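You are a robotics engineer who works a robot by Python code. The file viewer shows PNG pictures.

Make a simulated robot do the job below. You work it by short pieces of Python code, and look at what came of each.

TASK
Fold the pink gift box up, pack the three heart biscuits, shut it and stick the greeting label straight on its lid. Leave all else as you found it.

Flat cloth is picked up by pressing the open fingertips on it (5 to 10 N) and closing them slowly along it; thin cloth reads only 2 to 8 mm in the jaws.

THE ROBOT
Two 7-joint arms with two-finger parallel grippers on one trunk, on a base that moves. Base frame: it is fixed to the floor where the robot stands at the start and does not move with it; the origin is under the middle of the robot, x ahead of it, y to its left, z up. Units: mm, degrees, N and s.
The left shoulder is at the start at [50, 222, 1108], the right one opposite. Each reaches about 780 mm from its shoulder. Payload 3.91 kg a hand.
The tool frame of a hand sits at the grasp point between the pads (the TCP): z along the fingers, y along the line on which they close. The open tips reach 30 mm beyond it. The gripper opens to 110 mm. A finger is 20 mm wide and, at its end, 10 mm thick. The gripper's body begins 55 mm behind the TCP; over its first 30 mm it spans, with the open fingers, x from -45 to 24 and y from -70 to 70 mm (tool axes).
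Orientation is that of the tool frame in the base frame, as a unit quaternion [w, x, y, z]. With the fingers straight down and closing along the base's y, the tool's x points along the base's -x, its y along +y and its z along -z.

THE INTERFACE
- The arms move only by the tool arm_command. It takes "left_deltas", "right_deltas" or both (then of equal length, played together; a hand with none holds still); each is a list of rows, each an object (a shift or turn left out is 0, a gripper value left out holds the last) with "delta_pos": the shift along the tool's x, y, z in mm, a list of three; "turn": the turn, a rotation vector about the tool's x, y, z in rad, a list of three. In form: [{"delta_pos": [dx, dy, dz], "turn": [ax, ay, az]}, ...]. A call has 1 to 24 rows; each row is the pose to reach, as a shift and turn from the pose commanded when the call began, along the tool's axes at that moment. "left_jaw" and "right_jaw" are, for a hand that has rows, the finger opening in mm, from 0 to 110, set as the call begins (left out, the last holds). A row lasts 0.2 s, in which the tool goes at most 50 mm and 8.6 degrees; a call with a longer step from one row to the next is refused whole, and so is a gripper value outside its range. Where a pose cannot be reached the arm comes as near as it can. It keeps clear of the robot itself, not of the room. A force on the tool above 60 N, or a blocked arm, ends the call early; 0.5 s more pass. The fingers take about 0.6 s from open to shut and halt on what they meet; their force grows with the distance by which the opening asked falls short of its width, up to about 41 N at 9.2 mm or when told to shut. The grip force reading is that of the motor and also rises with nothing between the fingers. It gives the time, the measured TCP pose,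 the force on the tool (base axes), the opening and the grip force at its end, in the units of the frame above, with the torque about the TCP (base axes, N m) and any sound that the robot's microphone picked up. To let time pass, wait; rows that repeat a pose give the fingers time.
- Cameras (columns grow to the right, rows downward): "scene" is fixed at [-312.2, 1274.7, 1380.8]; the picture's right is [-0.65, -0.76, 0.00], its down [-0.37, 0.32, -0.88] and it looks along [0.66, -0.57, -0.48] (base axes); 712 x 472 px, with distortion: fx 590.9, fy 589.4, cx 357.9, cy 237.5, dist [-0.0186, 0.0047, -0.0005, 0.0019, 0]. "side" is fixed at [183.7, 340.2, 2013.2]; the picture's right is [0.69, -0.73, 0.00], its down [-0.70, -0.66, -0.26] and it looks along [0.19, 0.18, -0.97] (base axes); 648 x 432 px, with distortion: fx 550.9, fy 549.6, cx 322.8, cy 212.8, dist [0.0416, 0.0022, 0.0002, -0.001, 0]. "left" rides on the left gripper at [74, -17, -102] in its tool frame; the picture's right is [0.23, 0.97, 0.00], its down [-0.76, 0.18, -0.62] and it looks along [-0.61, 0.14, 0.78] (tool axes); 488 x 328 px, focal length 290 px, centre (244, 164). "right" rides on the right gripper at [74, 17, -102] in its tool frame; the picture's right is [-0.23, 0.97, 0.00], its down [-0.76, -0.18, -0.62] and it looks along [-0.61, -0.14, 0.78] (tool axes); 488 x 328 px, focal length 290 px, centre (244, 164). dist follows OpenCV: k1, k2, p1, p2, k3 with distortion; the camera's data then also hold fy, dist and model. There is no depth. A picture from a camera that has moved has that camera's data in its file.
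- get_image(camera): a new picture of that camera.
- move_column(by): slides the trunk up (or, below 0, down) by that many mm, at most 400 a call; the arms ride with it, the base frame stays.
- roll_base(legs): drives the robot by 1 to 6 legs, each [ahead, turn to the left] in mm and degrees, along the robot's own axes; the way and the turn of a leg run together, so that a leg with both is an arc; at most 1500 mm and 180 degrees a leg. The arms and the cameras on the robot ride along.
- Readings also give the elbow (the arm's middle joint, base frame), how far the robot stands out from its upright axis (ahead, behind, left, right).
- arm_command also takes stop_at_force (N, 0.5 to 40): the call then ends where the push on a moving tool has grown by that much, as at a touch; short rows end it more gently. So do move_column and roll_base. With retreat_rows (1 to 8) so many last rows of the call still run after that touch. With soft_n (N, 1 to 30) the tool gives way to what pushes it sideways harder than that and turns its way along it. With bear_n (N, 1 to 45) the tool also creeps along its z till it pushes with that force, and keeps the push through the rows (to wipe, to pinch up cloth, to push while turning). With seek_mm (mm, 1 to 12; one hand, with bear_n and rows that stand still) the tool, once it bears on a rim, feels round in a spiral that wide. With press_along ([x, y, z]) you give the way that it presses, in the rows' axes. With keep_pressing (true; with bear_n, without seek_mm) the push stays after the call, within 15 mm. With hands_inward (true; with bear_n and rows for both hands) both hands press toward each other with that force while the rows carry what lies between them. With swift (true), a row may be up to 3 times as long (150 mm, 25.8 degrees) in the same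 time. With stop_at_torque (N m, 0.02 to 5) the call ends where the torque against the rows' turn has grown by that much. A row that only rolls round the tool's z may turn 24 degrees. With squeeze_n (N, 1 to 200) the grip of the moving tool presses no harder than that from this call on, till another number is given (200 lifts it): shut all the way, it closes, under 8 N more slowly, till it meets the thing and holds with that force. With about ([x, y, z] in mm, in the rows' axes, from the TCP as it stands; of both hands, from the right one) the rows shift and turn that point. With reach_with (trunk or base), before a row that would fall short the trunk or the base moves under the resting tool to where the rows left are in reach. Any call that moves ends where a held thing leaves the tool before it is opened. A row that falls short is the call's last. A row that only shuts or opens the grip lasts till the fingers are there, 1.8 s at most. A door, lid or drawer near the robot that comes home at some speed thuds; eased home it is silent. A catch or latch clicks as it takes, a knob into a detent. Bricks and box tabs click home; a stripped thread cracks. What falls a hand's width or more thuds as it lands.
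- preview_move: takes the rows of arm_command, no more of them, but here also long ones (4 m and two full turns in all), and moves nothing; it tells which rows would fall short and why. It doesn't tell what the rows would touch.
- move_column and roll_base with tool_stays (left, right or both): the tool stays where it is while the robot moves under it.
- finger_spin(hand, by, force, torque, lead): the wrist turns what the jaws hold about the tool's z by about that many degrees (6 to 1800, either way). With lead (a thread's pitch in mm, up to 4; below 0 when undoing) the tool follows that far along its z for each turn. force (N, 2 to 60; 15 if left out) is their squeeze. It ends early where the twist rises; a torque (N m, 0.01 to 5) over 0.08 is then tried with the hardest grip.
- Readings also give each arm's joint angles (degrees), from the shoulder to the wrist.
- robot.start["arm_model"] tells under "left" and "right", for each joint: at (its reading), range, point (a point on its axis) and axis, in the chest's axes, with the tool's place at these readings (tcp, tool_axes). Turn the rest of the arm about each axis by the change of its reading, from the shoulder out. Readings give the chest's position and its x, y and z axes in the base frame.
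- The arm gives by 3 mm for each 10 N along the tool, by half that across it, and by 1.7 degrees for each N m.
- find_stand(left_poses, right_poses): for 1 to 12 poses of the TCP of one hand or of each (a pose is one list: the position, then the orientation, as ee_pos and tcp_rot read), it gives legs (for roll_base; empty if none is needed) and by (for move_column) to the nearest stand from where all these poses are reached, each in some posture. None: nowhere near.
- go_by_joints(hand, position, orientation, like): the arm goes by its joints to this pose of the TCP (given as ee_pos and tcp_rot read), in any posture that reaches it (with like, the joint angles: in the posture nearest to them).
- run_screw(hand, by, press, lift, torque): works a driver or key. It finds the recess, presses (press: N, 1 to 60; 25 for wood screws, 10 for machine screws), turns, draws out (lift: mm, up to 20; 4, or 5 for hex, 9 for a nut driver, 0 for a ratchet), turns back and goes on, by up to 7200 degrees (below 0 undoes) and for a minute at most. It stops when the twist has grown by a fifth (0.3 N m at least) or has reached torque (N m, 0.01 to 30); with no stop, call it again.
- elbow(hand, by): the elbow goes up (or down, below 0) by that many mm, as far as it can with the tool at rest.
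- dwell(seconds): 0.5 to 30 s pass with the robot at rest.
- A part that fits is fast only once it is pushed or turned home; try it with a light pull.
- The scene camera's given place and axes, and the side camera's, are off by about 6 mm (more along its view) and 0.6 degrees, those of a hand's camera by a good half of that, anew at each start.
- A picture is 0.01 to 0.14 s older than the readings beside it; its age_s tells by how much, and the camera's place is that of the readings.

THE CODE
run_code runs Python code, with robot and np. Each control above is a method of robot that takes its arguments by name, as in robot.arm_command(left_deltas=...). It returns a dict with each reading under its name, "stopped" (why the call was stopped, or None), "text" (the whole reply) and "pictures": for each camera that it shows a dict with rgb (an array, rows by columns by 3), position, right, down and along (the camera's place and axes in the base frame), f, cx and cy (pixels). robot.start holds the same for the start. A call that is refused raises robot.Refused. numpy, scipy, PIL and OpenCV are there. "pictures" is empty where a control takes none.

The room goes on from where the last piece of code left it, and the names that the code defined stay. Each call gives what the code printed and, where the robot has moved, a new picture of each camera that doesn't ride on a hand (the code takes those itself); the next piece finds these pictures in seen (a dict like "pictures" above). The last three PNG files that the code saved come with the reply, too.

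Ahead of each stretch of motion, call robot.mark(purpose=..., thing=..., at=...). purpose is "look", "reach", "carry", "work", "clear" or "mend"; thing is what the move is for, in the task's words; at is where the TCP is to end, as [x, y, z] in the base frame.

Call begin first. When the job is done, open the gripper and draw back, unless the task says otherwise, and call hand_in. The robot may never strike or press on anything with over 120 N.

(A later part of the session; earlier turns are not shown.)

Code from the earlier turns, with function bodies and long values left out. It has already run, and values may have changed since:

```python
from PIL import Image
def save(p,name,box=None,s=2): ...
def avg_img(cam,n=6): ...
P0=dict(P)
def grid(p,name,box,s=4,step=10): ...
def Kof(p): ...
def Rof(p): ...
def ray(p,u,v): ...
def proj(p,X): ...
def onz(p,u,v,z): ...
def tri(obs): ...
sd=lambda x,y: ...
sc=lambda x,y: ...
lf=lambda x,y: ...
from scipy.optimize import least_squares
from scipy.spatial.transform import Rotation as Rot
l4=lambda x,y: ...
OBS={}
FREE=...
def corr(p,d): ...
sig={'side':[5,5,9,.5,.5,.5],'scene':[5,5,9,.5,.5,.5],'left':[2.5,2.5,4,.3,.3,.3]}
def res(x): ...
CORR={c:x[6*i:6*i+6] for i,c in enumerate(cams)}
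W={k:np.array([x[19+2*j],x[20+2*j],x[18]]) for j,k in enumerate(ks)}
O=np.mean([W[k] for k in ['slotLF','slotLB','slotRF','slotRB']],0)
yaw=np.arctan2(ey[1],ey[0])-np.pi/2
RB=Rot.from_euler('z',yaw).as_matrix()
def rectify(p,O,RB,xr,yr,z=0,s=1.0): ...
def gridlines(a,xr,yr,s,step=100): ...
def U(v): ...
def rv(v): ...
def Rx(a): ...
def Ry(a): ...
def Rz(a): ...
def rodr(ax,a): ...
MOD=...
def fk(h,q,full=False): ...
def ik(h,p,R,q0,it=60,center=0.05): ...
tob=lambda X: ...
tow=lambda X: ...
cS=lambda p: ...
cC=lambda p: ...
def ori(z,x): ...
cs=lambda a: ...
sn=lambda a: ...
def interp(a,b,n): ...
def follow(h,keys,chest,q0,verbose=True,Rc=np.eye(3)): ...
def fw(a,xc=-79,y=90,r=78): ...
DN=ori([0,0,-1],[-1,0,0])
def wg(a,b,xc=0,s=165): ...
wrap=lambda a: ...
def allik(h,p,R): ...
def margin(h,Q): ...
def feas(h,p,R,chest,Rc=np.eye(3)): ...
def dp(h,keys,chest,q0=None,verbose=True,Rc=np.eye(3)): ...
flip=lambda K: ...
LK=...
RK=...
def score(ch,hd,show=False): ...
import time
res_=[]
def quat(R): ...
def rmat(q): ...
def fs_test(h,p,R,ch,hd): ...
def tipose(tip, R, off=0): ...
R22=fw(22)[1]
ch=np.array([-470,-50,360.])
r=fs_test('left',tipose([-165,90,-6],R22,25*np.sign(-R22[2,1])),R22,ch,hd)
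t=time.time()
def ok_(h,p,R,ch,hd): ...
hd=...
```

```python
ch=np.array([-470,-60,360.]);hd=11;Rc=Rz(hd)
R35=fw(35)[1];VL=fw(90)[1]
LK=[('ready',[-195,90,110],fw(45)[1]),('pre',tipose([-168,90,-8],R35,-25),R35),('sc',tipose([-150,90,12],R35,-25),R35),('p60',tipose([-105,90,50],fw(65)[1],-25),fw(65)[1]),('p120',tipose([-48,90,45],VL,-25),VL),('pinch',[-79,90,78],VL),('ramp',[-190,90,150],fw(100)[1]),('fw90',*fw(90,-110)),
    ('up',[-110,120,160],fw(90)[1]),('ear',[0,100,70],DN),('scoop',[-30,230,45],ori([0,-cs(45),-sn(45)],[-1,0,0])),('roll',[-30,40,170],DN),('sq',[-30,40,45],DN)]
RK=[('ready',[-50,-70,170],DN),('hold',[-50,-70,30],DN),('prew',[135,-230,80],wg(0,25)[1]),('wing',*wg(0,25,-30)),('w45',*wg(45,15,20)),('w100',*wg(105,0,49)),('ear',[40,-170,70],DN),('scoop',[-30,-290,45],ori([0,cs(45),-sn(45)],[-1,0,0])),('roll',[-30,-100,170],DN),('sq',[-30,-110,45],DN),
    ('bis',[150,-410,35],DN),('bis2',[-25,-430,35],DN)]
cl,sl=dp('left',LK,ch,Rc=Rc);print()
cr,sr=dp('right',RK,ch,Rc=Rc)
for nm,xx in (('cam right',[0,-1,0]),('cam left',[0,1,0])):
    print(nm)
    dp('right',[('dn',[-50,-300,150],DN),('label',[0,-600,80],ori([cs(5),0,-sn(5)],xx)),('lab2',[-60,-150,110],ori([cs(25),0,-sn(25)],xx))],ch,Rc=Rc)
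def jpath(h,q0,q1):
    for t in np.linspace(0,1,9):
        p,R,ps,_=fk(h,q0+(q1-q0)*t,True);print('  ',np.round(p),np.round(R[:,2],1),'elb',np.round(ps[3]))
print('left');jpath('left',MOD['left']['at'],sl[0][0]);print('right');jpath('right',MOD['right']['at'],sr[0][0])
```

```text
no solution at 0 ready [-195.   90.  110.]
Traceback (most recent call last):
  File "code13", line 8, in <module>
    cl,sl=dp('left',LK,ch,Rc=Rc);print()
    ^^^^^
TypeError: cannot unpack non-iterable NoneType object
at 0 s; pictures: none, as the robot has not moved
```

```python
LK[0]=('ready',[-140,90,110],fw(70)[1])
cl,sl=dp('left',LK,ch,Rc=Rc);print()
cr,sr=dp('right',RK,ch,Rc=Rc)
for nm,xx in (('cam right',[0,-1,0]),('cam left',[0,1,0])):
    print(nm)
    dp('right',[('dn',[-50,-300,150],DN),('label',[0,-600,80],ori([cs(5),0,-sn(5)],xx)),('lab2',[-60,-150,110],ori([cs(25),0,-sn(25)],xx))],ch,Rc=Rc)
def jpath(h,q0,q1):
    for t in np.linspace(0,1,9):
        p,R,ps,_=fk(h,q0+(q1-q0)*t,True);print('  ',np.round(p),np.round(R[:,2],1),'elb',np.round(ps[3]))
print('left');jpath('left',MOD['left']['at'],sl[0][0]);print('right');jpath('right',MOD['right']['at'],sr[0][0])
```

```text
ready    marg  13 jump   0 [ 60.  36. -76. 131.  48. -98. -14.] elb [-276.  365.  237.]
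pre      marg   6 jump  19 [  43.   41. -107.  134.  -24.  -87.    5.] elb [-342.  375.  183.]
sc       marg   9 jump   6 [  48.   40. -106.  135.  -18.  -88.    4.] elb [-325.  376.  197.]
p60      marg   9 jump  22 [ 65.  35. -85. 123.  43. -86. -14.] elb [-265.  364.  255.]
p120     marg  29 jump  14 [ 77.  21. -89.  86.  78. -85. -36.] elb [-209.  309.  295.]
pinch    marg  33 jump  16 [ 80.  28. -95. 101.  79. -82. -26.] elb [-223.  337.  310.]
ramp     marg  21 jump   8 [ 90.  34. -95. 123.  97. -88. -13.] elb [-240.  366.  357.]
fw90     marg  28 jump   8 [  87.   29. -104.  109.   82.  -76.  -20.] elb [-224.  345.  341.]
up       marg  29 jump   5 [ 93.  36. -95. 113.  91. -86. -24.] elb [-247.  373.  370.]
ear      marg  29 jump   7 [ 79.  20. -93.  79.  82. -81.  49.] elb [-202.  301.  306.]
scoop    marg  38 jump  12 [ 58.  44. -71.  68. 117. -74.  -1.] elb [-309.  396.  246.]
roll     marg  29 jump  17 [ 94.  15. -95.  87.  94. -86.  61.] elb [-188.  281.  379.]
sq       marg  32 jump   5 [ 79.  13. -99.  82.  81. -77.  59.] elb [-189.  271.  303.]

ready    marg  27 jump   0 [ 93.  32. -93. 106.  92. -88.  85.] elb [ -93. -355.  372.]
hold     marg  31 jump  10 [ 68.  30. -89. 100.  69. -84.  82.] elb [-110. -350.  258.]
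prew     marg  27 jump  20 [ 49.  33. -26.  38. 106. -88.  -6.] elb [-149. -383.  208.]
wing     marg  26 jump   7 [ 50.  23. -27.  28. 103. -82. -13.] elb [-139. -333.  194.]
w45      marg  36 jump  13 [ 32.  25.  -5.  64. 102. -77. -36.] elb [-196. -362.  143.]
w100     marg  31 jump   8 [ 13.  25.   5.  90. 113. -84. -90.] elb [-276. -381.  103.]
ear      marg  29 jump  14 [ 71.  42. -81.  90.  76. -86.  59.] elb [-124. -406.  285.]
scoop    marg  33 jump  19 [ 52.  78. -80.  96. 131. -50.   0.] elb [-260. -538.  313.]
roll     marg  29 jump  25 [ 95.  37. -96. 105.  93. -86.  80.] elb [-102. -379.  378.]
sq       marg  32 jump   5 [ 79.  36. -99. 101.  78. -76.  78.] elb [-106. -379.  307.]
bis      marg  36 jump  17 [ 70.  45. -79.  40.  83. -78.   6.] elb [-131. -420.  288.]
bis2     marg  38 jump  21 [ 65.  82. -88.  99.  83. -68.  29.] elb [-267. -544.  334.]
cam right
dn       marg  25 jump   0 [-39. 121.  22. 119. 103. -61.  53.] elb [-218. -492.  475.]
label    marg  13 jump  16 [-40.  95. -30.  83. -78. -63.  95.] elb [-300. -556.  360.]
lab2     marg   5 jump  17 [  6.  35. -50. 137. -34. -86. -24.] elb [-311. -416.  109.]
cam left
dn       marg  25 jump   0 [-41. 118.  27. 119. 101. -65.  54.] elb [-220. -500.  460.]
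label    marg  22 jump  15 [-10.  20.  57.  83.  97. -46.  12.] elb [-390. -393.   89.]
lab2     marg   5 jump  17 [-22.  -5. -20. 137. -38. -56. 114.] elb [-476. -256.   78.]
left
   [380. 430.  35.] [ 0.  0. -1.] elb [ 97. 458. 177.]
   [347. 480. -32.] [-0.1 -0.  -1. ] elb [ 70. 491. 128.]
   [ 326.  490. -108.] [-0.1 -0.  -1. ] elb [ 60. 512.  71.]
   [ 321.  465. -179.] [-0.2 -0.  -1. ] elb [ 66. 520.  12.]
   [ 330.  410. -236.] [-0.2 -0.  -1. ] elb [ 90. 515. -43.]
   [ 346.  337. -270.] [-0.1 -0.  -1. ] elb [127. 497. -87.]
   [ 361.  252. -281.] [-0.  0. -1.] elb [ 174.  467. -117.]
   [ 365.  165. -272.] [ 0.2 -0.  -1. ] elb [ 224.  428. -129.]
   [ 353.   84. -250.] [ 0.3 -0.1 -0.9] elb [ 271.  380. -123.]
right
   [278.  23.  46.] [ 0.  0. -1.] elb [ 323. -237.  119.]
   [221.  71.  51.] [-0.4  0.3 -0.9] elb [ 327. -253.  106.]
   [199. 115. 100.] [-0.7  0.6 -0.5] elb [ 330. -269.   92.]
   [241. 149. 156.] [-0.6  0.8 -0. ] elb [ 331. -285.   79.]
   [338. 162. 169.] [-0.2  1.   0.2] elb [ 330. -301.   65.]
   [444. 143. 112.] [0.3 0.9 0.1] elb [ 328. -316.   51.]
   [505.  87.  -1.] [ 0.6  0.7 -0.4] elb [ 325. -332.   38.]
   [ 489.    3. -120.] [ 0.4  0.4 -0.8] elb [ 320. -347.   24.]
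   [ 410.  -90. -190.] [-0.  0. -1.] elb [ 313. -362.   12.]
at 0 s; pictures: none, as the robot has not moved
```

```python
ST=dict(robot.start);CMD={}
def upd(r):
    for k,v in r.items():
        if k not in('pictures',): ST[k]=v
    return r
def meas(h): return np.array(ST[h+'_ee_pos'],float),rmat(ST[h+'_tcp_rot'])
def mb(h): p,R=meas(h);return tob(p),RB.T@R
def show(r=None,hs=('left','right')):
    if r is not None:
        if r.get('stopped'): print('STOPPED:',r['stopped'])
        for l in r['text'].split('\n'):
            if not any(l.startswith(k) for k in('left_','right_','time','trunk','robot x','stands','chest')): print('  >',l)
    for h in hs:
        p,R=mb(h)
        print(f"t={ST['time']} {h}: tcp",p,'z',np.round(R[:,2],2).tolist(),'x',np.round(R[:,0],2).tolist(),'F',RB.T@np.array(ST[h+'_ft_force']),'T',np.round(RB.T@np.array(ST[h+'_torque']),2).tolist(),'jaw',ST[h+'_grip_width'],ST[h+'_gripper_force'],'q',np.round(ST[h+'_joint angles']).astype(int).tolist())
fl=lambda v:[float(a) for a in v]
ch=np.array([-480,-65,368.]);hd=11;Rc=Rz(hd)
LK[0]=('ready',[-140,90,120],fw(70)[1])
cl,sl=dp('left',LK,ch,Rc=Rc,verbose=False);cr,sr=dp('right',RK,ch,Rc=Rc,verbose=False)
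robot.mark(purpose='reach',thing='pink gift box',at=fl(tow([-50,-70,170])))
r=upd(robot.move_column(by=118));print(r['text'])
cp=np.array(ST['chest position'])
for h,K,s in (('right',RK,sr),('left',LK,sl)):
    p=Rc.T@(np.array(K[0][1])-ch)+cp;R=Rc.T@K[0][2]
    robot.mark(purpose='reach',thing='pink gift box',at=fl(p))
    try:
        r=upd(robot.go_by_joints(hand=h,position=fl(p),orientation=fl(quat(R)),like=fl(s[0][0])));print(h,np.round(s[0][0]),ST[h+'_joint angles'],r['stopped'])
    except robot.Refused as e: print('refused',e);break
print(r['text'])
```

```text
Traceback (most recent call last):
  File "code15", line 20, in <module>
    cl,sl=dp('left',LK,ch,Rc=Rc,verbose=False);cr,sr=dp('right',RK,ch,Rc=Rc,verbose=False)
                                               ^^^^^
TypeError: cannot unpack non-iterable NoneType object
at 0 s; pictures: none, as the robot has not moved
```

```python
def wg(a,b,xc=0,s=165,yw=10):
    Rl=Ry(-a); Rw=Rx(-b)
    return np.array([xc,-112,0])+Rl@Rw@np.array([s,-55,0]),Rl@Rw@Rz(-yw)@ori([0,1,0],[-1,0,0])
print(wg(0,25))
RK[2]=('prew',wg(0,25,-40)[0]+[-10,-60,50],wg(0,25)[1]);RK[3]=('wing',*wg(0,25,-40));RK[4]=('w45',*wg(45,15,20));RK[5]=('w100',*wg(105,0,49))
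LK[6]=('ramp',[-185,90,155],fw(102)[1])
ch=np.array([-475,-65,368.]);Rc=Rz(hd)
cl,sl=dp('left',LK,ch,Rc=Rc);cr,sr=dp('right',RK,ch,Rc=Rc)
```

```text
(array([ 165. , -161.8,   23.2]), array([[-1. ,  0. ,  0.2],
       [ 0.2,  0.4,  0.9],
       [-0.1,  0.9, -0.4]]))
ready    marg  14 jump   0 [ 60.  37. -76. 130.  49. -97. -15.] elb [-283.  363.  248.]
pre      marg   7 jump  20 [  43.   42. -106.  132.  -24.  -85.    5.] elb [-351.  373.  192.]
sc       marg  11 jump   6 [  48.   41. -105.  133.  -18.  -85.    4.] elb [-335.  374.  206.]
p60      marg  11 jump  21 [ 64.  36. -86. 122.  43. -85. -16.] elb [-274.  361.  260.]
p120     marg  31 jump  15 [ 76.  21. -90.  84.  78. -84. -38.] elb [-214.  303.  300.]
pinch    marg  34 jump  16 [ 79.  28. -95. 100.  79. -81. -28.] elb [-229.  332.  315.]
ramp     marg  25 jump   7 [ 89.  34. -95. 119.  98. -89. -17.] elb [-245.  360.  363.]
fw90     marg  30 jump   9 [  86.   29. -105.  107.   82.  -75.  -22.] elb [-230.  341.  345.]
up       marg  30 jump   5 [ 92.  37. -96. 112.  90. -85. -26.] elb [-253.  369.  374.]
ear      marg  30 jump   7 [ 79.  19. -94.  77.  81. -80.  47.] elb [-207.  295.  311.]
scoop    marg  38 jump  12 [ 56.  42. -66.  64. 114. -77.  -3.] elb [-311.  383.  243.]
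roll     marg  27 jump  16 [ 91.  16. -92.  86.  91. -88.  60.] elb [-193.  278.  370.]
sq       marg  30 jump   5 [ 76.  14. -96.  80.  78. -79.  57.] elb [-198.  267.  295.]
ready    marg  28 jump   0 [ 91.  31. -93. 104.  91. -87.  85.] elb [ -96. -355.  374.]
hold     marg  31 jump  10 [ 67.  29. -88.  97.  68. -83.  81.] elb [-115. -348.  262.]
prew     marg  37 jump  12 [ 33.  37. -20.  60. 106. -73.   2.] elb [-205. -415.  176.]
wing     marg  46 jump  11 [ 36.  26. -20.  50. 100. -69.  -4.] elb [-189. -363.  160.]
w45      marg  45 jump   8 [ 28.  22.  -1.  66. 104. -70. -40.] elb [-219. -354.  132.]
w100     marg  27 jump   9 [ 15.  22.   4.  81. 119. -88. -98.] elb [-273. -365.  106.]
ear      marg  27 jump  14 [ 67.  40. -76.  88.  72. -88.  58.] elb [-131. -402.  276.]
scoop    marg  37 jump  18 [ 41.  75. -67.  94. 127. -52.   2.] elb [-264. -539.  303.]
roll     marg  26 jump  24 [ 89.  36. -91. 104.  89. -89.  79.] elb [-104. -379.  365.]
sq       marg  29 jump   5 [ 74.  35. -94.  99.  75. -79.  77.] elb [-114. -379.  295.]
bis      marg  34 jump  18 [ 70.  42. -79.  36.  83. -77.   5.] elb [-131. -413.  293.]
bis2     marg  39 jump  23 [ 63.  80. -87.  97.  82. -68.  30.] elb [-265. -546.  337.]
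at 0 s; pictures: none, as the robot has not moved
```

```python
robot.mark(purpose='reach',thing='pink gift box',at=fl(tow([-50,-70,170])))
r=upd(robot.move_column(by=118))
cp=np.array(ST['chest position']);print(cp)
for h,K,s in (('right',RK,sr),('left',LK,sl)):
    p=Rc.T@(np.array(K[0][1])-ch)+cp;R=Rc.T@K[0][2]
    robot.mark(purpose='reach',thing='pink gift box',at=fl(p))
    try:
        r=upd(robot.go_by_joints(hand=h,position=fl(p),orientation=fl(quat(R)),like=fl(s[0][0])));print(h,p,np.round(s[0][0]),ST[h+'_joint angles'],r['stopped'])
    except robot.Refused as e: print('refused',e);break
print(r['text'])
```

```text
[   0.7   -0.1 1224.1]
right [ 416.9  -86.1 1026.1] [ 91.  31. -93. 104.  91. -87.  85.] [88.5, 30.6, -90.1, 104.3, 88.4, -89.5, 84.7] None
left [359.1  88.1 976.1] [ 60.  37. -76. 130.  49. -97. -15.] [59.3, 36.2, -75.1, 129.9, 48.9, -97.3, -16.1] None
time: 10.5
left_ee_pos: [358.9, 87.8, 976.0]
left_tcp_rot: [0.132, 0.76, 0.627, 0.11]
left_ft_force: [0.5, 0.4, 0.5]
left_torque: [0.0, 0.01, -0.04]
left_grip_width: 110.0
left_gripper_force: 0.1
left_joint angles: [59.3, 36.2, -75.1, 129.9, 48.9, -97.3, -16.1]
left_elbow: [272.6, 380.8, 1100.0]
right_ee_pos: [417.0, -85.7, 1027.3]
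right_tcp_rot: [0.001, 0.095, 0.995, 0.0]
right_ft_force: [0.3, 0.0, 0.2]
right_torque: [0.0, 0.01, -0.03]
right_grip_width: 110.1
right_gripper_force: 0.1
right_joint angles: [89.4, 30.6, -91.0, 104.3, 89.1, -88.8, 84.7]
right_elbow: [315.1, -358.5, 1223.1]
trunk travel left (down, up): [-468.0, 14.0]
robot x, y, heading: [0.4, 0.3, -0.1]
stands out: [464.0, 293.0, 447.0, 412.0]
chest position: [0.1, -0.9, 1225.8]
chest axes: [[1.0, 0.0, 0.0], [0.0, 1.0, 0.0], [0.0, 0.0, 1.0]]
at 10 s; pictures: scene, side
```

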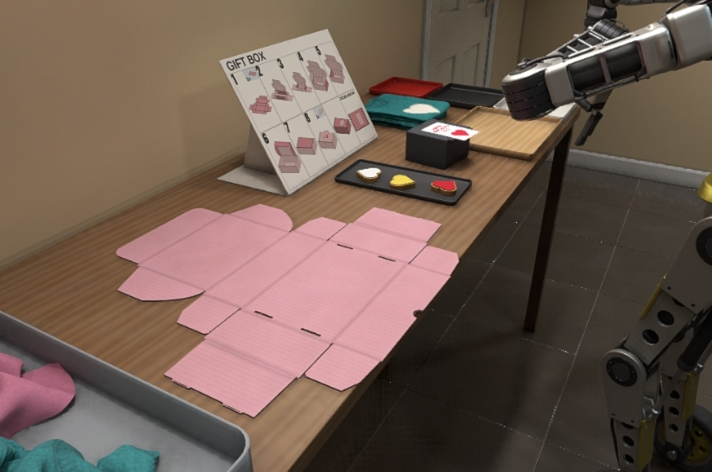

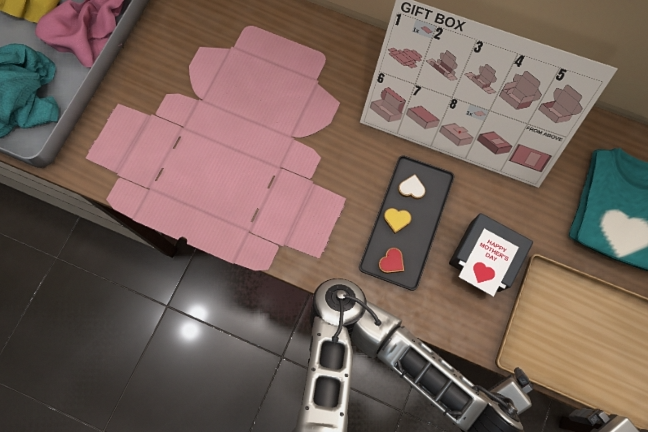

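```python
P1={c:avg_img(c,8) for c in('side','scene')}
tg=tow([ch[0],ch[1],0]);x0_,y0_,h0_=ST['robot x, y, heading']
d=tg[:2]-[x0_,y0_];a1=np.degrees(np.arctan2(d[1],d[0]));hf=np.degrees(yaw)+hd
legs=[[0,float(a1-h0_)],[float(np.linalg.norm(d)),0],[0,float(hf-a1)]];print(tg,legs)
robot.mark(purpose='reach',thing='pink gift box',at=fl(tow([-50,-70,170])))
r=upd(robot.roll_base(legs=legs));show(r);print(ST['robot x, y, heading'],tob(ST['chest position']),ST['chest axes'])
P2={c:avg_img(c,5) for c in('left','right')};P2pose={h:meas(h) for h in('left','right')}
save(P2['left'],'a.png',None,3);save(P2['right'],'b.png',None,3)
```

```text
[-112.4  567.3  857.9] [[0, 101.34613060616617], [578.1339775255992, 0], [0, -70.61466233122862]]
t=21.2 left: tcp [-133.1   94.2  117.8] z [0.34, -0.0, -0.94] x [0.01, 1.0, -0.0] F [-0.1 -0.5 -0.3] T [-0.02, 0.03, 0.03] jaw 110.0 0.0 q [59, 36, -75, 130, 49, -97, -16]
t=21.2 right: tcp [-44.  -65.1 168.4] z [0.0, 0.0, -1.0] x [-1.0, 0.0, 0.0] F [ 0.4 -0.4  0.5] T [-0.0, -0.01, 0.01] jaw 110.1 0.1 q [89, 31, -91, 104, 89, -89, 85]
[-109.9, 572.5, 30.3] [-469.9  -59.2  367.7] [[0.8618, 0.5072, 0.0], [-0.5072, 0.8618, -0.0002], [-0.0001, 0.0002, 1.0]]
at 21 s; pictures: scene, side, a.png, b.png
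```

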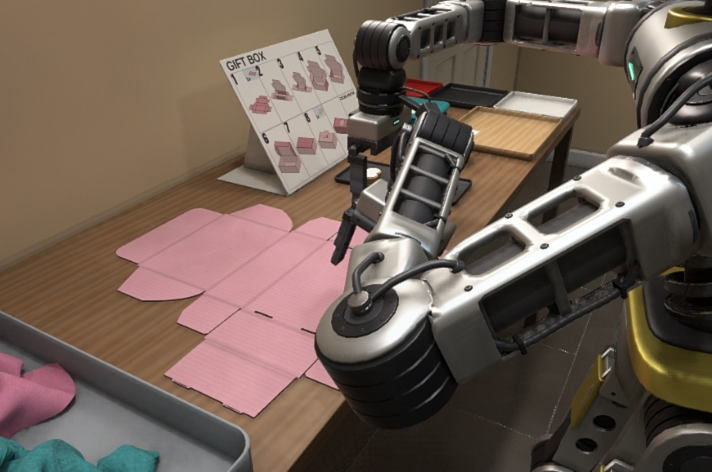

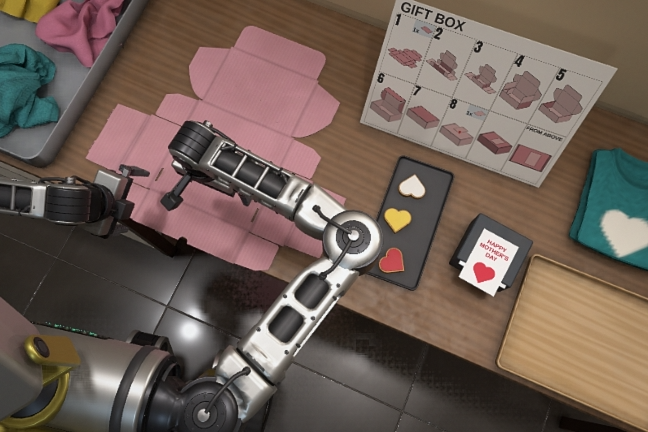

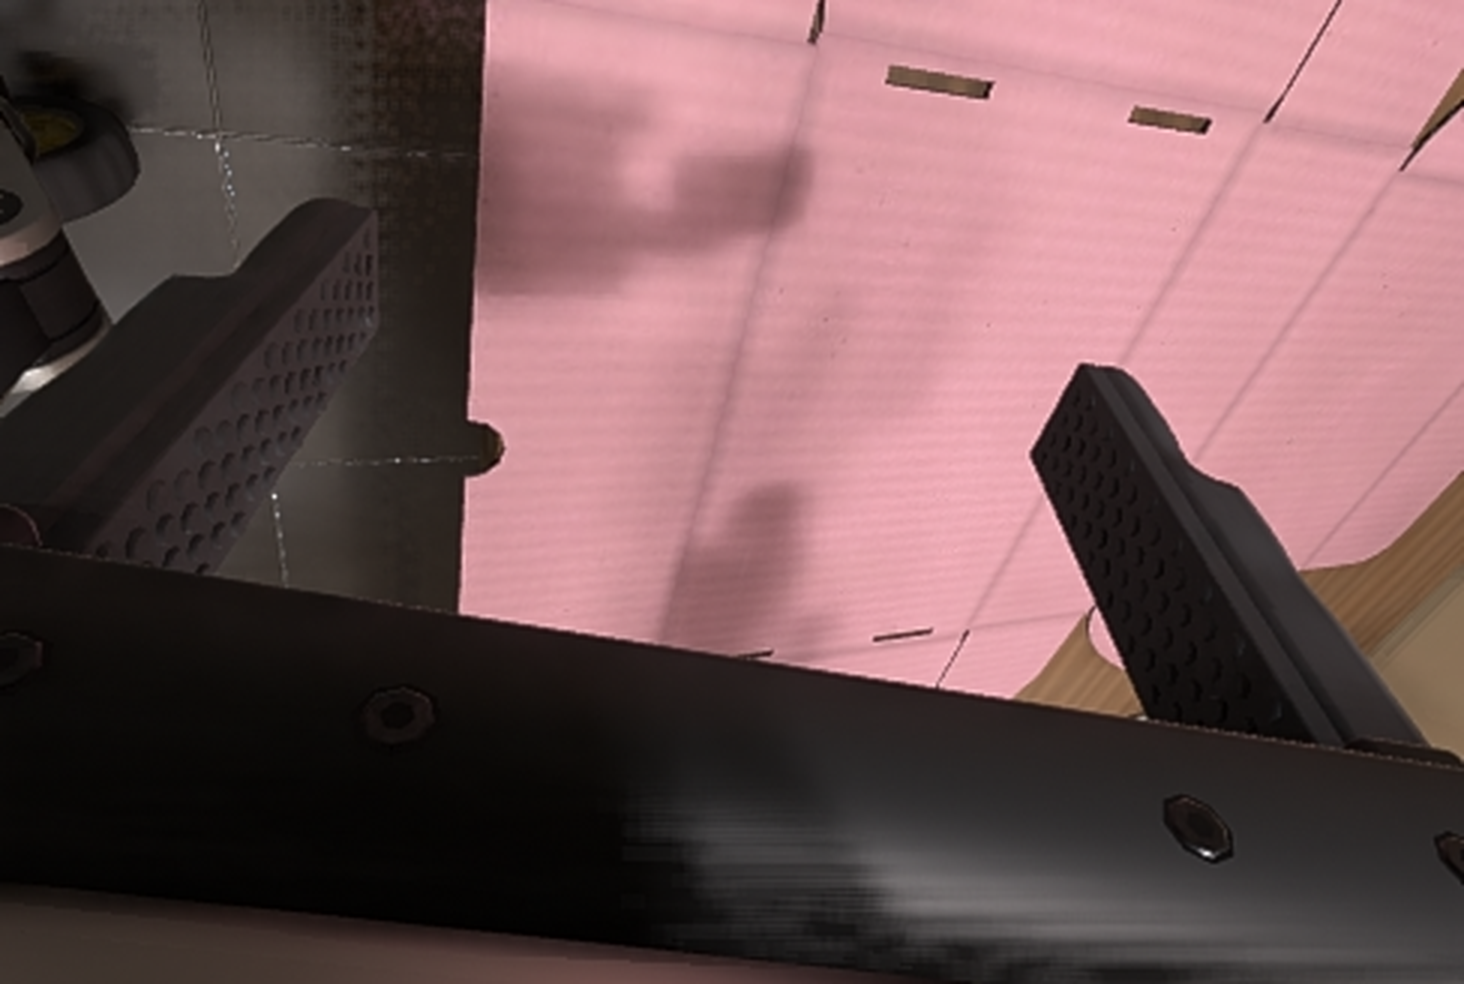

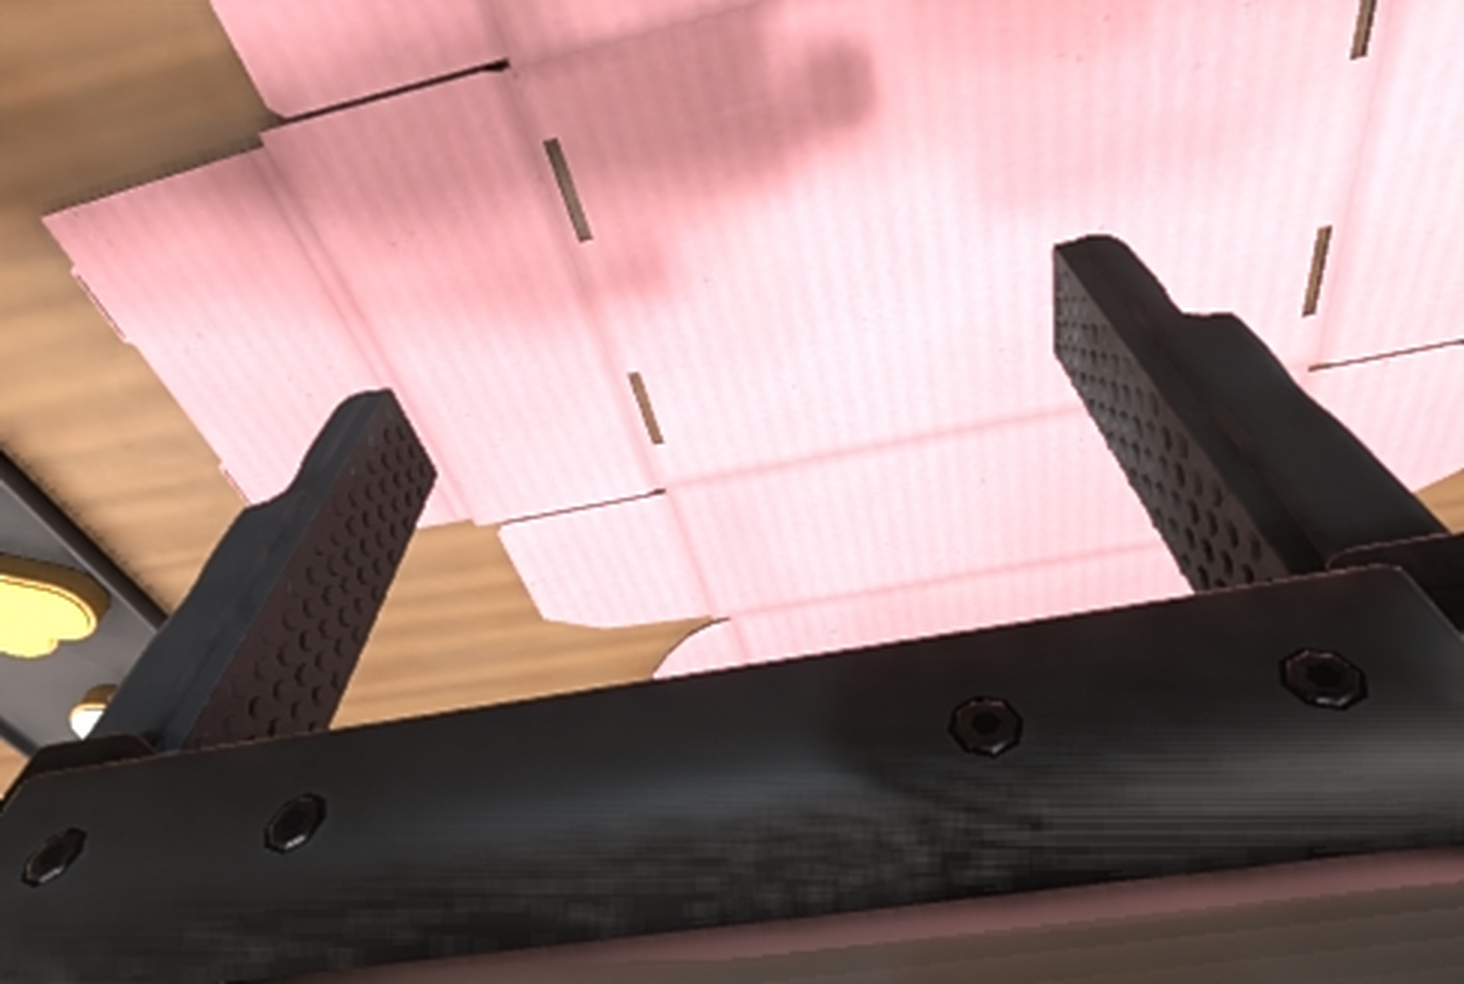

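```python
h3=lambda x,y:(x/3-0.5,y/3-0.5)
PIC={'side':(P0['side'],'side'),'scene':(P0['scene'],'scene'),'left':(P0['left'],'left'),'L2':(P2['left'],'left'),'R2':(P2['right'],'right')}
for k,v in {'slotLF':(939,82),'slotLB':(1170,120),'baseFL':(813,42),'baseBL':(1268,121),'lidBL':(1402,168),'slotRB':(903,635),'baseBR':(968,632)}.items(): OBS[k].append(('L2',*h3(*v)))
for k,v in {'slotRF':(568,190),'slotRB':(645.5,407.5),'slotLB':(1318,271),'baseFR':(509,64),'baseBR':(665,491),'baseBL':(1310,369),'outR_B':(476,526),'earBR':(545,619),'lidBR':(730,619)}.items(): OBS[k].append(('R2',*h3(*v)))
TIPS=[]
for pic,h,vs in (('L2','left',[(376,211),(379,322),(1082,364),(1031,455)]),('R2','right',[(389,389),(437,473),(1055,246),(1055,349)])):
    p,R=P2pose[h]
    for t,v in zip([(1,-1),(-1,-1),(1,1),(-1,1)],vs):
        TIPS.append((pic,p,R,t,h3(*v)))
        print(h,t,proj(PIC[pic][0],p+R@np.array([10*t[0],55*t[1],30]))[0],np.array(h3(*v)))
cams=['side','scene','left','right'];sig['right']=sig['left']
def BA(ztouch=None):
    global CORR,W,O,RB,yaw
    ks=list(OBS);fs=list(FREE);hp=[k for k in PIC if PIC[k][1] in('left','right')]
    x0=np.concatenate([np.zeros(24),[857],[10,55,30],np.zeros(6*len(hp))]+[tri([(PIC[c][0],u,v) for c,u,v in OBS[k]])[0][:2] for k in ks]+[tri([(PIC[c][0],u,v) for c,u,v in FREE[k]])[0] for k in fs])
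    o1=28+6*len(hp);o2=o1+2*len(ks)
    def res(x):
        C0={k:corr(p,x[6*cams.index(c):6*cams.index(c)+6]) for k,(p,c) in PIC.items()};C=dict(C0)
        r=[x[6*i:6*i+6]/sig[c] for i,c in enumerate(cams)]
        for i,k in enumerate(hp):
            d=x[28+6*i:34+6*i];C[k]=corr(C0[k],d);r.append(d/[.4,.4,.4,.1,.1,.1])
        r.append((x[25:28]-[10,55,30])/[1,.4,.7])
        if ztouch is not None: r.append([(x[24]-ztouch)/0.4])
        for j,k in enumerate(ks):
            X=[x[o1+2*j],x[o1+1+2*j],x[24]]
            for c,u,v in OBS[k]: r.append((proj(C[c],X)[0]-[u,v])/(0.35 if k.startswith('slot') else 0.7))
        for j,k in enumerate(fs):
            for c,u,v in FREE[k]: r.append((proj(C[c],x[o2+3*j:o2+3*j+3])[0]-[u,v])/0.7)
        for pic,p,R,t,uv in TIPS: r.append((proj(C0[pic],p+R@(x[25:28]*[t[0],t[1],1]))[0]-uv)/0.8)
        return np.concatenate(r)
    s=least_squares(res,x0,loss='soft_l1');x=s.x;cov=np.linalg.inv(s.jac.T@s.jac)
    CORR={c:x[6*i:6*i+6] for i,c in enumerate(cams)}
    print({c:np.round(v,2).tolist() for c,v in CORR.items()},'z',x[24],'tip',x[25:28],'rms',np.sqrt(np.mean(s.fun**2)),'sd',np.sqrt([cov[24,24],cov[o1,o1],cov[o1+1,o1+1]]))
    W={k:np.array([x[o1+2*j],x[o1+1+2*j],x[24]]) for j,k in enumerate(ks)}
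    for j,k in enumerate(fs): W[k]=x[o2+3*j:o2+3*j+3]
    O=np.mean([W[k] for k in ['slotLF','slotLB','slotRF','slotRB']],0)
    ey=(W['slotLF']+W['slotLB']-W['slotRF']-W['slotRB']);yaw=np.arctan2(ey[1],ey[0])-np.pi/2;RB=Rot.from_euler('z',yaw).as_matrix()
    print('O',O,np.degrees(yaw))
BA()
for k in W: print(k,tob(W[k]),end='; ')
cal=lambda p,c:corr(p,CORR[c])
pl=cal(P2['left'],'left')
print();print('edge',[tob(onz(pl,*h3(*v),O[2])) for v in [(486,5),(478,200),(468,420),(466,476),(460,605),(503,447)]])
save(P2['left'],'a.png',(140,125,185,170),20)
```

```text
left (1, -1) [135.3  80.2] [124.8  69.8]
left (-1, -1) [135.3 116.9] [125.8 106.8]
left (1, 1) [351.1 126.4] [360.2 120.8]
left (-1, 1) [335.1 156.1] [343.2 151.2]
right (1, -1) [137.7 122.7] [129.2 129.2]
right (-1, -1) [153.6 152.8] [145.2 157.2]
right (1, 1) [354.9  76.6] [351.2  81.5]
right (-1, 1) [354.6 113.6] [351.2 115.8]
{'side': [1.38, -0.51, 1.07, -0.56, -0.25, 0.08], 'scene': [0.3, 4.0, 12.5, -0.01, -0.02, 0.29], 'left': [-0.33, 2.0, 10.87, 0.05, -0.08, 0.05], 'right': [3.41, -2.47, 2.93, -0.01, 0.1, -0.13]} z 850.8553483927377 tip [ 9.2 55.4 29.7] rms 0.41785366859546663 sd [1.7 1.  0.8]
O [320.5 789.5 850.9] 19.725857362600458
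baseFL [-80.8 121.    0. ]; baseBL [ 81.6 121.1   0. ]; baseBR [  81.4 -121.6    0. ]; baseFR [ -80.3 -121.     0. ]; inL_F [-72.9 284.2   0. ]; inL_B [ 72.6 284.7   0. ]; outL_B [ 80.  202.2   0. ]; outL_F [-80.5 202.1   0. ]; frontL [-156.8  121.2    0. ]; frontR [-157.  -121.9    0. ]; earFL [-139.2  194.9    0. ]; earBL [139.1 194.6   0. ]; earBR [ 139.9 -195.     0. ]; wingL [280.2 181.6   0. ]; wingL2 [224.3 181.4   0. ]; wingR [ 281.  -181.5    0. ]; wingR2 [ 229.  -181.2    0. ]; lidFL [312.  112.5   0. ]; lidFR [ 313.8 -111.2    0. ]; lidBL [159.4 113.8   0. ]; lidBR [ 159.3 -113.5    0. ]; slotLF [-41.9 116.8   0. ]; slotLB [ 41.9 117.    0. ]; slotRB [  41.8 -116.9    0. ]; slotRF [ -41.8 -116.9    0. ]; outR_B [  80.9 -201.9    0. ]; inR_B [  73.8 -284.3    0. ]; slotRFb [ -25.6 -116.4    0. ]; cardBL [ 254.5 -241.9   -0.6]; whiteTip [ 181.9 -403.    13.2]; redTip [ -28.1 -458.6   15.8]; cardTR [ 417.  -659.2  262.3]; cardBR [ 266.5 -663.5    2.4]; 
edge [array([-156.9,  117.1,    0. ]), array([-156.8,   75. ,    0. ]), array([-156.8,   10.4,    0. ]), array([-156.7,  -10.1,    0. ]), array([-156.7,  -66.5,    0. ]), array([-146.5,    0.4,    0. ])]
at 21 s; pictures: a.png
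```

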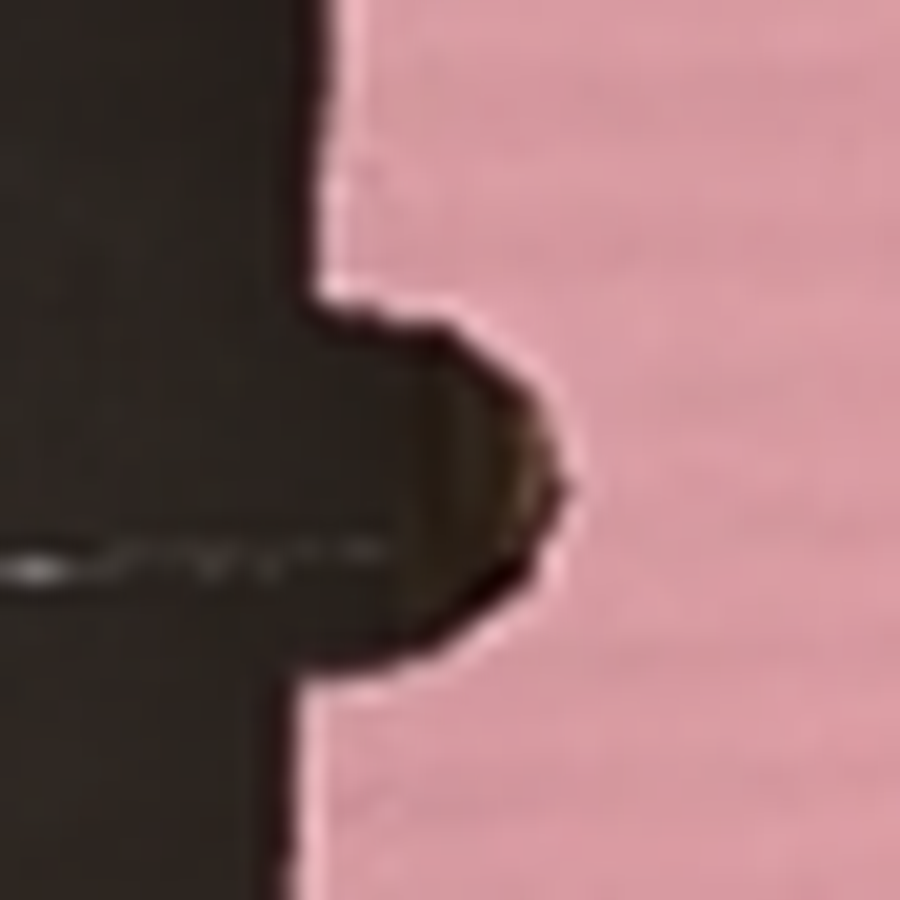

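```python
from scipy.interpolate import PchipInterpolator, CubicSpline
def start(h):
    if h in CMD: p,R=CMD[h];return tob(p),RB.T@R
    return mb(h)
def ang(Ra,Rb): return np.degrees(Rot.from_matrix(Ra@Rb.T).magnitude())
def dense(p0,R0,keys,v=40,w=7):
    Ps=[np.array(p0,float)]+[np.array(k[0],float) for k in keys];Rs=[R0]+[k[1] for k in keys]
    vs=[k[2] if len(k)>2 else v for k in keys]
    t=np.r_[0,np.cumsum([max(np.linalg.norm(Ps[i+1]-Ps[i])/vs[i],ang(Rs[i+1],Rs[i])/w,1e-2) for i in range(len(keys))])]
    qs=np.array([Rot.from_matrix(R).as_quat() for R in Rs])
    for i in range(1,len(qs)):
        if qs[i]@qs[i-1]<0: qs[i]*=-1
    if len(keys)==1: fp=lambda s:Ps[0]+(Ps[1]-Ps[0])*s/t[1];fq=lambda s:qs[0]+(qs[1]-qs[0])*s/t[1]
    else: fp=PchipInterpolator(t,np.array(Ps));fq=PchipInterpolator(t,qs)
    return t[-1],lambda s:(np.array(fp(s)),Rot.from_quat(fq(s)).as_matrix())
def ease(n):
    w=np.ones(n)
    if n>=4: w[0]=0.55;w[-1]=0.4
    if n>=7: w[-2]=0.8
    return np.cumsum(w)/w.sum()
def okstep(p0,R0,ps):
    a=[(p0,R0)]+ps
    return all(np.linalg.norm(a[i+1][0]-a[i][0])<48.5 and ang(a[i+1][1],a[i][1])<8.4 for i in range(len(ps)))
def path(h,keys,v=40,w=7,n=None):
    p0,R0=start(h);T_,f=dense(p0,R0,keys,v,w);m=n or int(np.ceil(T_+(1 if T_>3 else 0)))
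    while True:
        ps=[f(s*T_) for s in ease(m)]
        if okstep(p0,R0,ps): return ps
        m+=1
def both(kl,kr,**kw):
    a=path('left',kl,**kw);b=path('right',kr,**kw);n=max(len(a),len(b))
    return path('left',kl,n=n,**kw),path('right',kr,n=n,**kw)
def torows(h,ps):
    p0,R0=start(h);return [{'delta_pos':fl(R0.T@(p-p0)),'turn':fl(Rot.from_matrix(R0.T@R).as_rotvec())} for p,R in ps]
def mkargs(L,R):
    a={}
    if L and R:
        n=max(len(L),len(R));L=L+[L[-1]]*(n-len(L));R=R+[R[-1]]*(n-len(R))
    if L: a['left_deltas']=torows('left',L)
    if R: a['right_deltas']=torows('right',R)
    return a
def prev(L=None,R=None):
    if L and len(L)>24: L=[L[int(round(i))] for i in np.linspace(0,len(L)-1,24)]
    if R and len(R)>24: R=[R[int(round(i))] for i in np.linspace(0,len(R)-1,24)]
    t=robot.preview_move(**mkargs(L,R))['text'];print('PREVIEW',len(L or []),len(R or []),t);return t
def go(L=None,R=None,lj=None,rj=None,quiet=False,**kw):
    n=max(len(L or []),len(R or []))
    if n>24:
        k=(n+1)//2 if n<=48 else 24
        r=go(L[:k] if L else None,R[:k] if R else None,lj,rj,True,**kw)
        if r['stopped']: show(r);return r
        return go(L[k:] if L else None,R[k:] if R else None,None,None,quiet,**kw)
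    a=mkargs(L,R)
    if lj is not None: a['left_jaw']=lj
    if rj is not None: a['right_jaw']=rj
    r=upd(robot.arm_command(**a,**kw))
    for h,ps in (('left',L),('right',R)):
        if ps:
            if r['stopped'] or 'bear_n' in kw or 'soft_n' in kw: CMD.pop(h,None)
            else: CMD[h]=(tow(ps[-1][0]),RB@ps[-1][1])
    if not quiet: show(r)
    else:
        for l in r['text'].split('\n'):
            if not any(l.startswith(k) for k in('left_','right_','time','trunk','robot x','stands','chest')): print('  >',l)
    return r
def mark(purpose,thing,p): robot.mark(purpose=purpose,thing=thing,at=fl(tow(p)))
def snap(c,n=3): return cal(avg_img(c,n),c)
JL=50
def lp(x,z,pitch,y=90,jaw=None):
    R=fw(pitch)[1];return tipose([x,y,z],R,-(jaw or JL)/2),R
show()
L,R=both([lp(-166,40,45),lp(-166,-8,35)+(25,)],[([-45,-62,42],DN)])
prev(L,R)
for p,R_ in L: print(p+R_@[0,-25,30])
```

```text
t=21.2 left: tcp [-140.3   95.5  124.8] z [0.34, -0.0, -0.94] x [0.01, 1.0, -0.0] F [-0.1 -0.5 -0.3] T [-0.02, 0.03, 0.03] jaw 110.0 0.0 q [59, 36, -75, 130, 49, -97, -16]
t=21.2 right: tcp [-51.5 -63.9 175.4] z [0.0, 0.0, -1.0] x [-1.0, 0.0, 0.0] F [ 0.4 -0.4  0.5] T [-0.0, -0.01, 0.01] jaw 110.1 0.1 q [89, 31, -91, 104, 89, -89, 85]
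PREVIEW 7 7 every row is in reach
[-156.5   94.2   83.6]
[-161.    92.1   72.5]
[-164.2   90.7   58.4]
[-165.9   90.    42.4]
[-166.4   90.    22.9]
[-166.4   90.     2.8]
[-166.   90.   -8.]
at 21 s; pictures: scene, side
```

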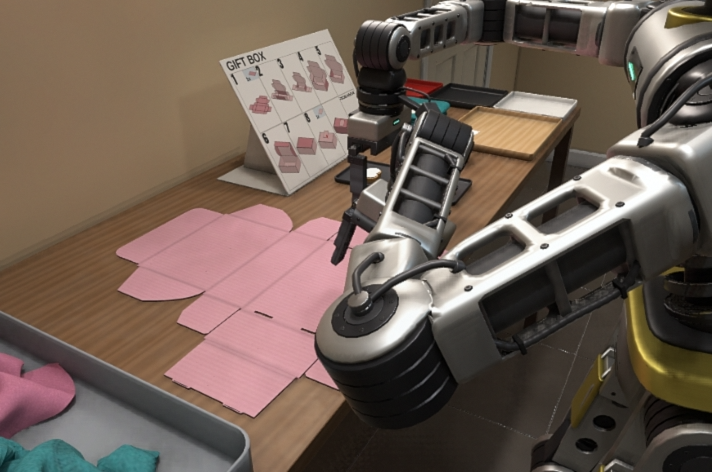

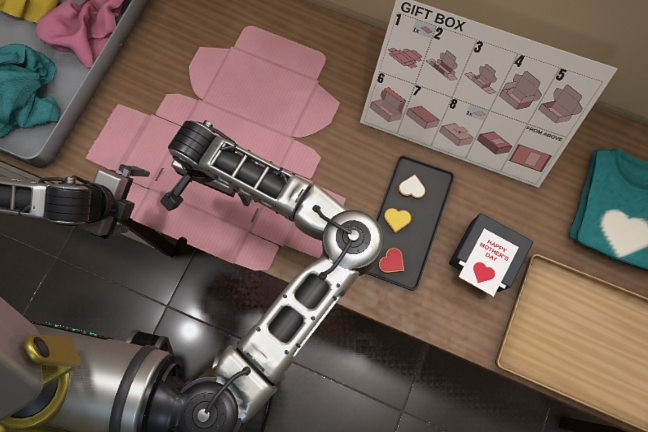

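```python
L,R=both([lp(-166,40,45),lp(-166,-8,35)+(25,)],[([-12,-62,90],DN),([0,-62,39],DN,30)])
mark('reach','pink gift box',[0,-62,30])
r=go(L,R,lj=JL,rj=0)
r=go(R=[(np.array([0,-62,39-1.75*i]),DN) for i in range(1,10)],stop_at_force=5)
pl=snap('left');save(pl,'a.png',None,3)
```

```text
> left joints allow a turn about the tool's z of: [220.0, -200.0]
  > right joints allow a turn about the tool's z of: [100.0, -240.0]
t=22.9 left: tcp [-177.1   88.4   30.1] z [0.82, 0.0, -0.58] x [-0.0, 1.0, 0.0] F [0.2 0.5 0.3] T [0.01, -0.01, 0.0] jaw 50.1 0.0 q [39, 40, -102, 130, -25, -84, 3]
t=22.9 right: tcp [ -1.5 -60.9  38.7] z [-0.0, -0.0, -1.0] x [-1.0, -0.0, 0.0] F [-0.4 -0.5  0.3] T [-0.0, -0.03, -0.01] jaw 0.0 31.5 q [76, 24, -98, 84, 79, -75, 72]
STOPPED: stopped in row 7 (right hand): the force on the tool changed by as much as was asked; the commanded pose now lies on the row's line, as far along as the tool got
  > right joints allow a turn about the tool's z of: [100.0, -240.0]
  > stopped in row 7 (right hand): the force on the tool changed by as much as was asked; the commanded pose now lies on the row's line, as far along as the tool got
t=24.8 left: tcp [-177.    88.6   30.6] z [0.82, 0.0, -0.58] x [-0.0, 1.0, 0.0] F [ 0.2  0.2 -0.9] T [-0.01, 0.0, 0.03] jaw 50.1 0.0 q [39, 40, -102, 130, -24, -84, 3]
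t=24.8 right: tcp [  1.1 -62.3  32.3] z [0.0, -0.0, -1.0] x [-1.0, -0.0, -0.0] F [0.4 0.2 0.2] T [0.01, -0.01, -0.02] jaw 0.0 31.9 q [76, 24, -98, 83, 78, -74, 72]
at 25 s; pictures: scene, side, a.png
```

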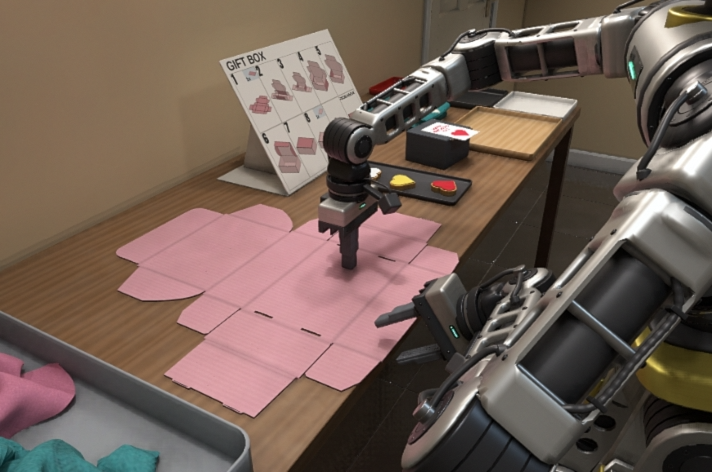

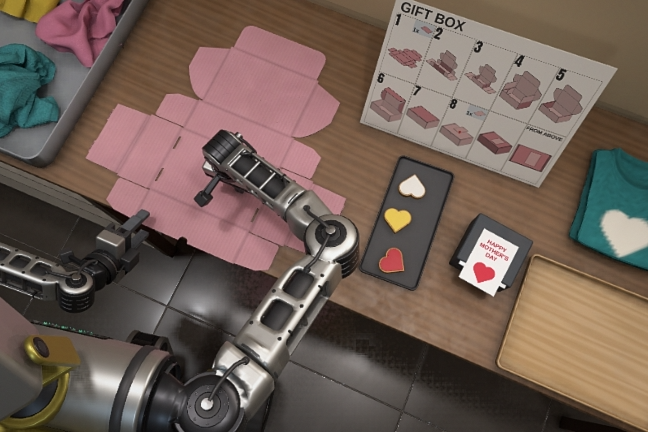

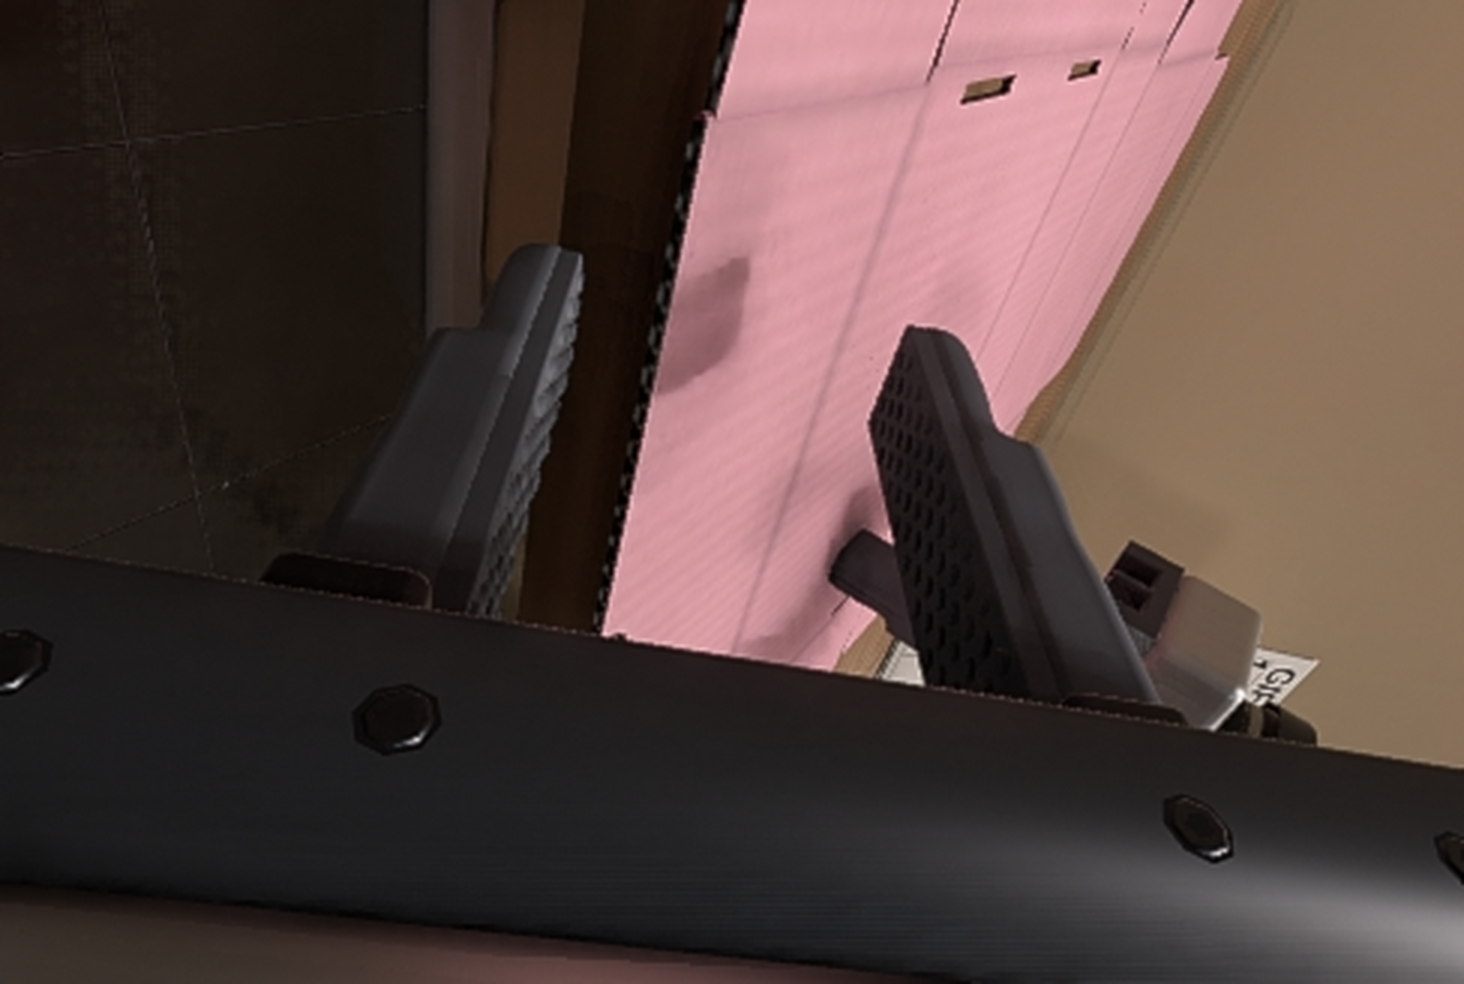

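```python
mark('work','pink gift box',[0,-62,30])
p,R_=mb('right')
r=go(R=[(p,R_)]*2,bear_n=8,keep_pressing=True)
zt=ST['right_ee_pos'][2]-30;print('z touch',zt)
P3=avg_img('left',4);PIC['L3']=(P3,'left');pose3=meas('left')
for k,v in {'slotLF':(988,89),'slotLB':(1084,70),'baseFL':(929,81),'frontL':(708,119),'lidFL':(1227,57)}.items(): OBS[k].append(('L3',*h3(*v)))
BA(zt+0.3)
pl=cal(P3,'left');print([tob(onz(pl,*h3(*v),O[2])) for v in [(708,119),(655,380),(604,630)]])
show()
a=rectify(cal(P1['scene'],'scene'),O,RB,(-190,-110),(-300,300),-2,2.5);Image.fromarray(gridlines(a,(-190,-110),(-300,300),2.5,50)).save('a.png')
save(P3,'b.png',(170,10,270,130),10)
```

```text
> right joints allow a turn about the tool's z of: [100.0, -240.0]
t=25.5 left: tcp [-176.4   88.7   30. ] z [0.82, 0.0, -0.58] x [-0.0, 1.0, -0.0] F [-0.3  0.4  0.2] T [-0.04, -0.02, 0.01] jaw 50.1 0.0 q [39, 40, -102, 130, -24, -84, 3]
t=25.5 right: tcp [  1.7 -62.1  32.2] z [0.0, 0.0, -1.0] x [-1.0, -0.0, 0.0] F [-1.5 -1.4  9.2] T [-0.07, 0.05, 0.01] jaw 0.0 31.9 q [76, 24, -98, 83, 78, -74, 72]
z touch 853.1
{'side': [1.39, -0.41, -2.46, -0.55, -0.22, 0.08], 'scene': [0.8, 2.74, 9.57, -0.03, -0.04, 0.29], 'left': [-0.03, 2.72, 8.09, 0.05, 0.0, 0.08], 'right': [3.34, -1.81, 0.14, -0.03, 0.06, -0.13]} z 853.1447960851931 tip [ 9.4 56.3 29.3] rms 0.526866783723402 sd [0.5 0.9 0.7]
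O [319.2 789.8 853.1] 19.726142187292133
[array([-157.5,  120.9,    0. ]), array([-157.2,   77.2,    0. ]), array([-156.9,   12.9,    0. ])]
t=25.5 left: tcp [-175.3   88.1   27.8] z [0.82, 0.0, -0.58] x [-0.0, 1.0, -0.0] F [-0.3  0.4  0.2] T [-0.04, -0.02, 0.01] jaw 50.1 0.0 q [39, 40, -102, 130, -24, -84, 3]
t=25.5 right: tcp [  2.8 -62.7  30. ] z [0.0, 0.0, -1.0] x [-1.0, -0.0, 0.0] F [-1.5 -1.4  9.2] T [-0.07, 0.05, 0.01] jaw 0.0 31.9 q [76, 24, -98, 83, 78, -74, 72]
at 26 s; pictures: scene, side, a.png, b.png
```

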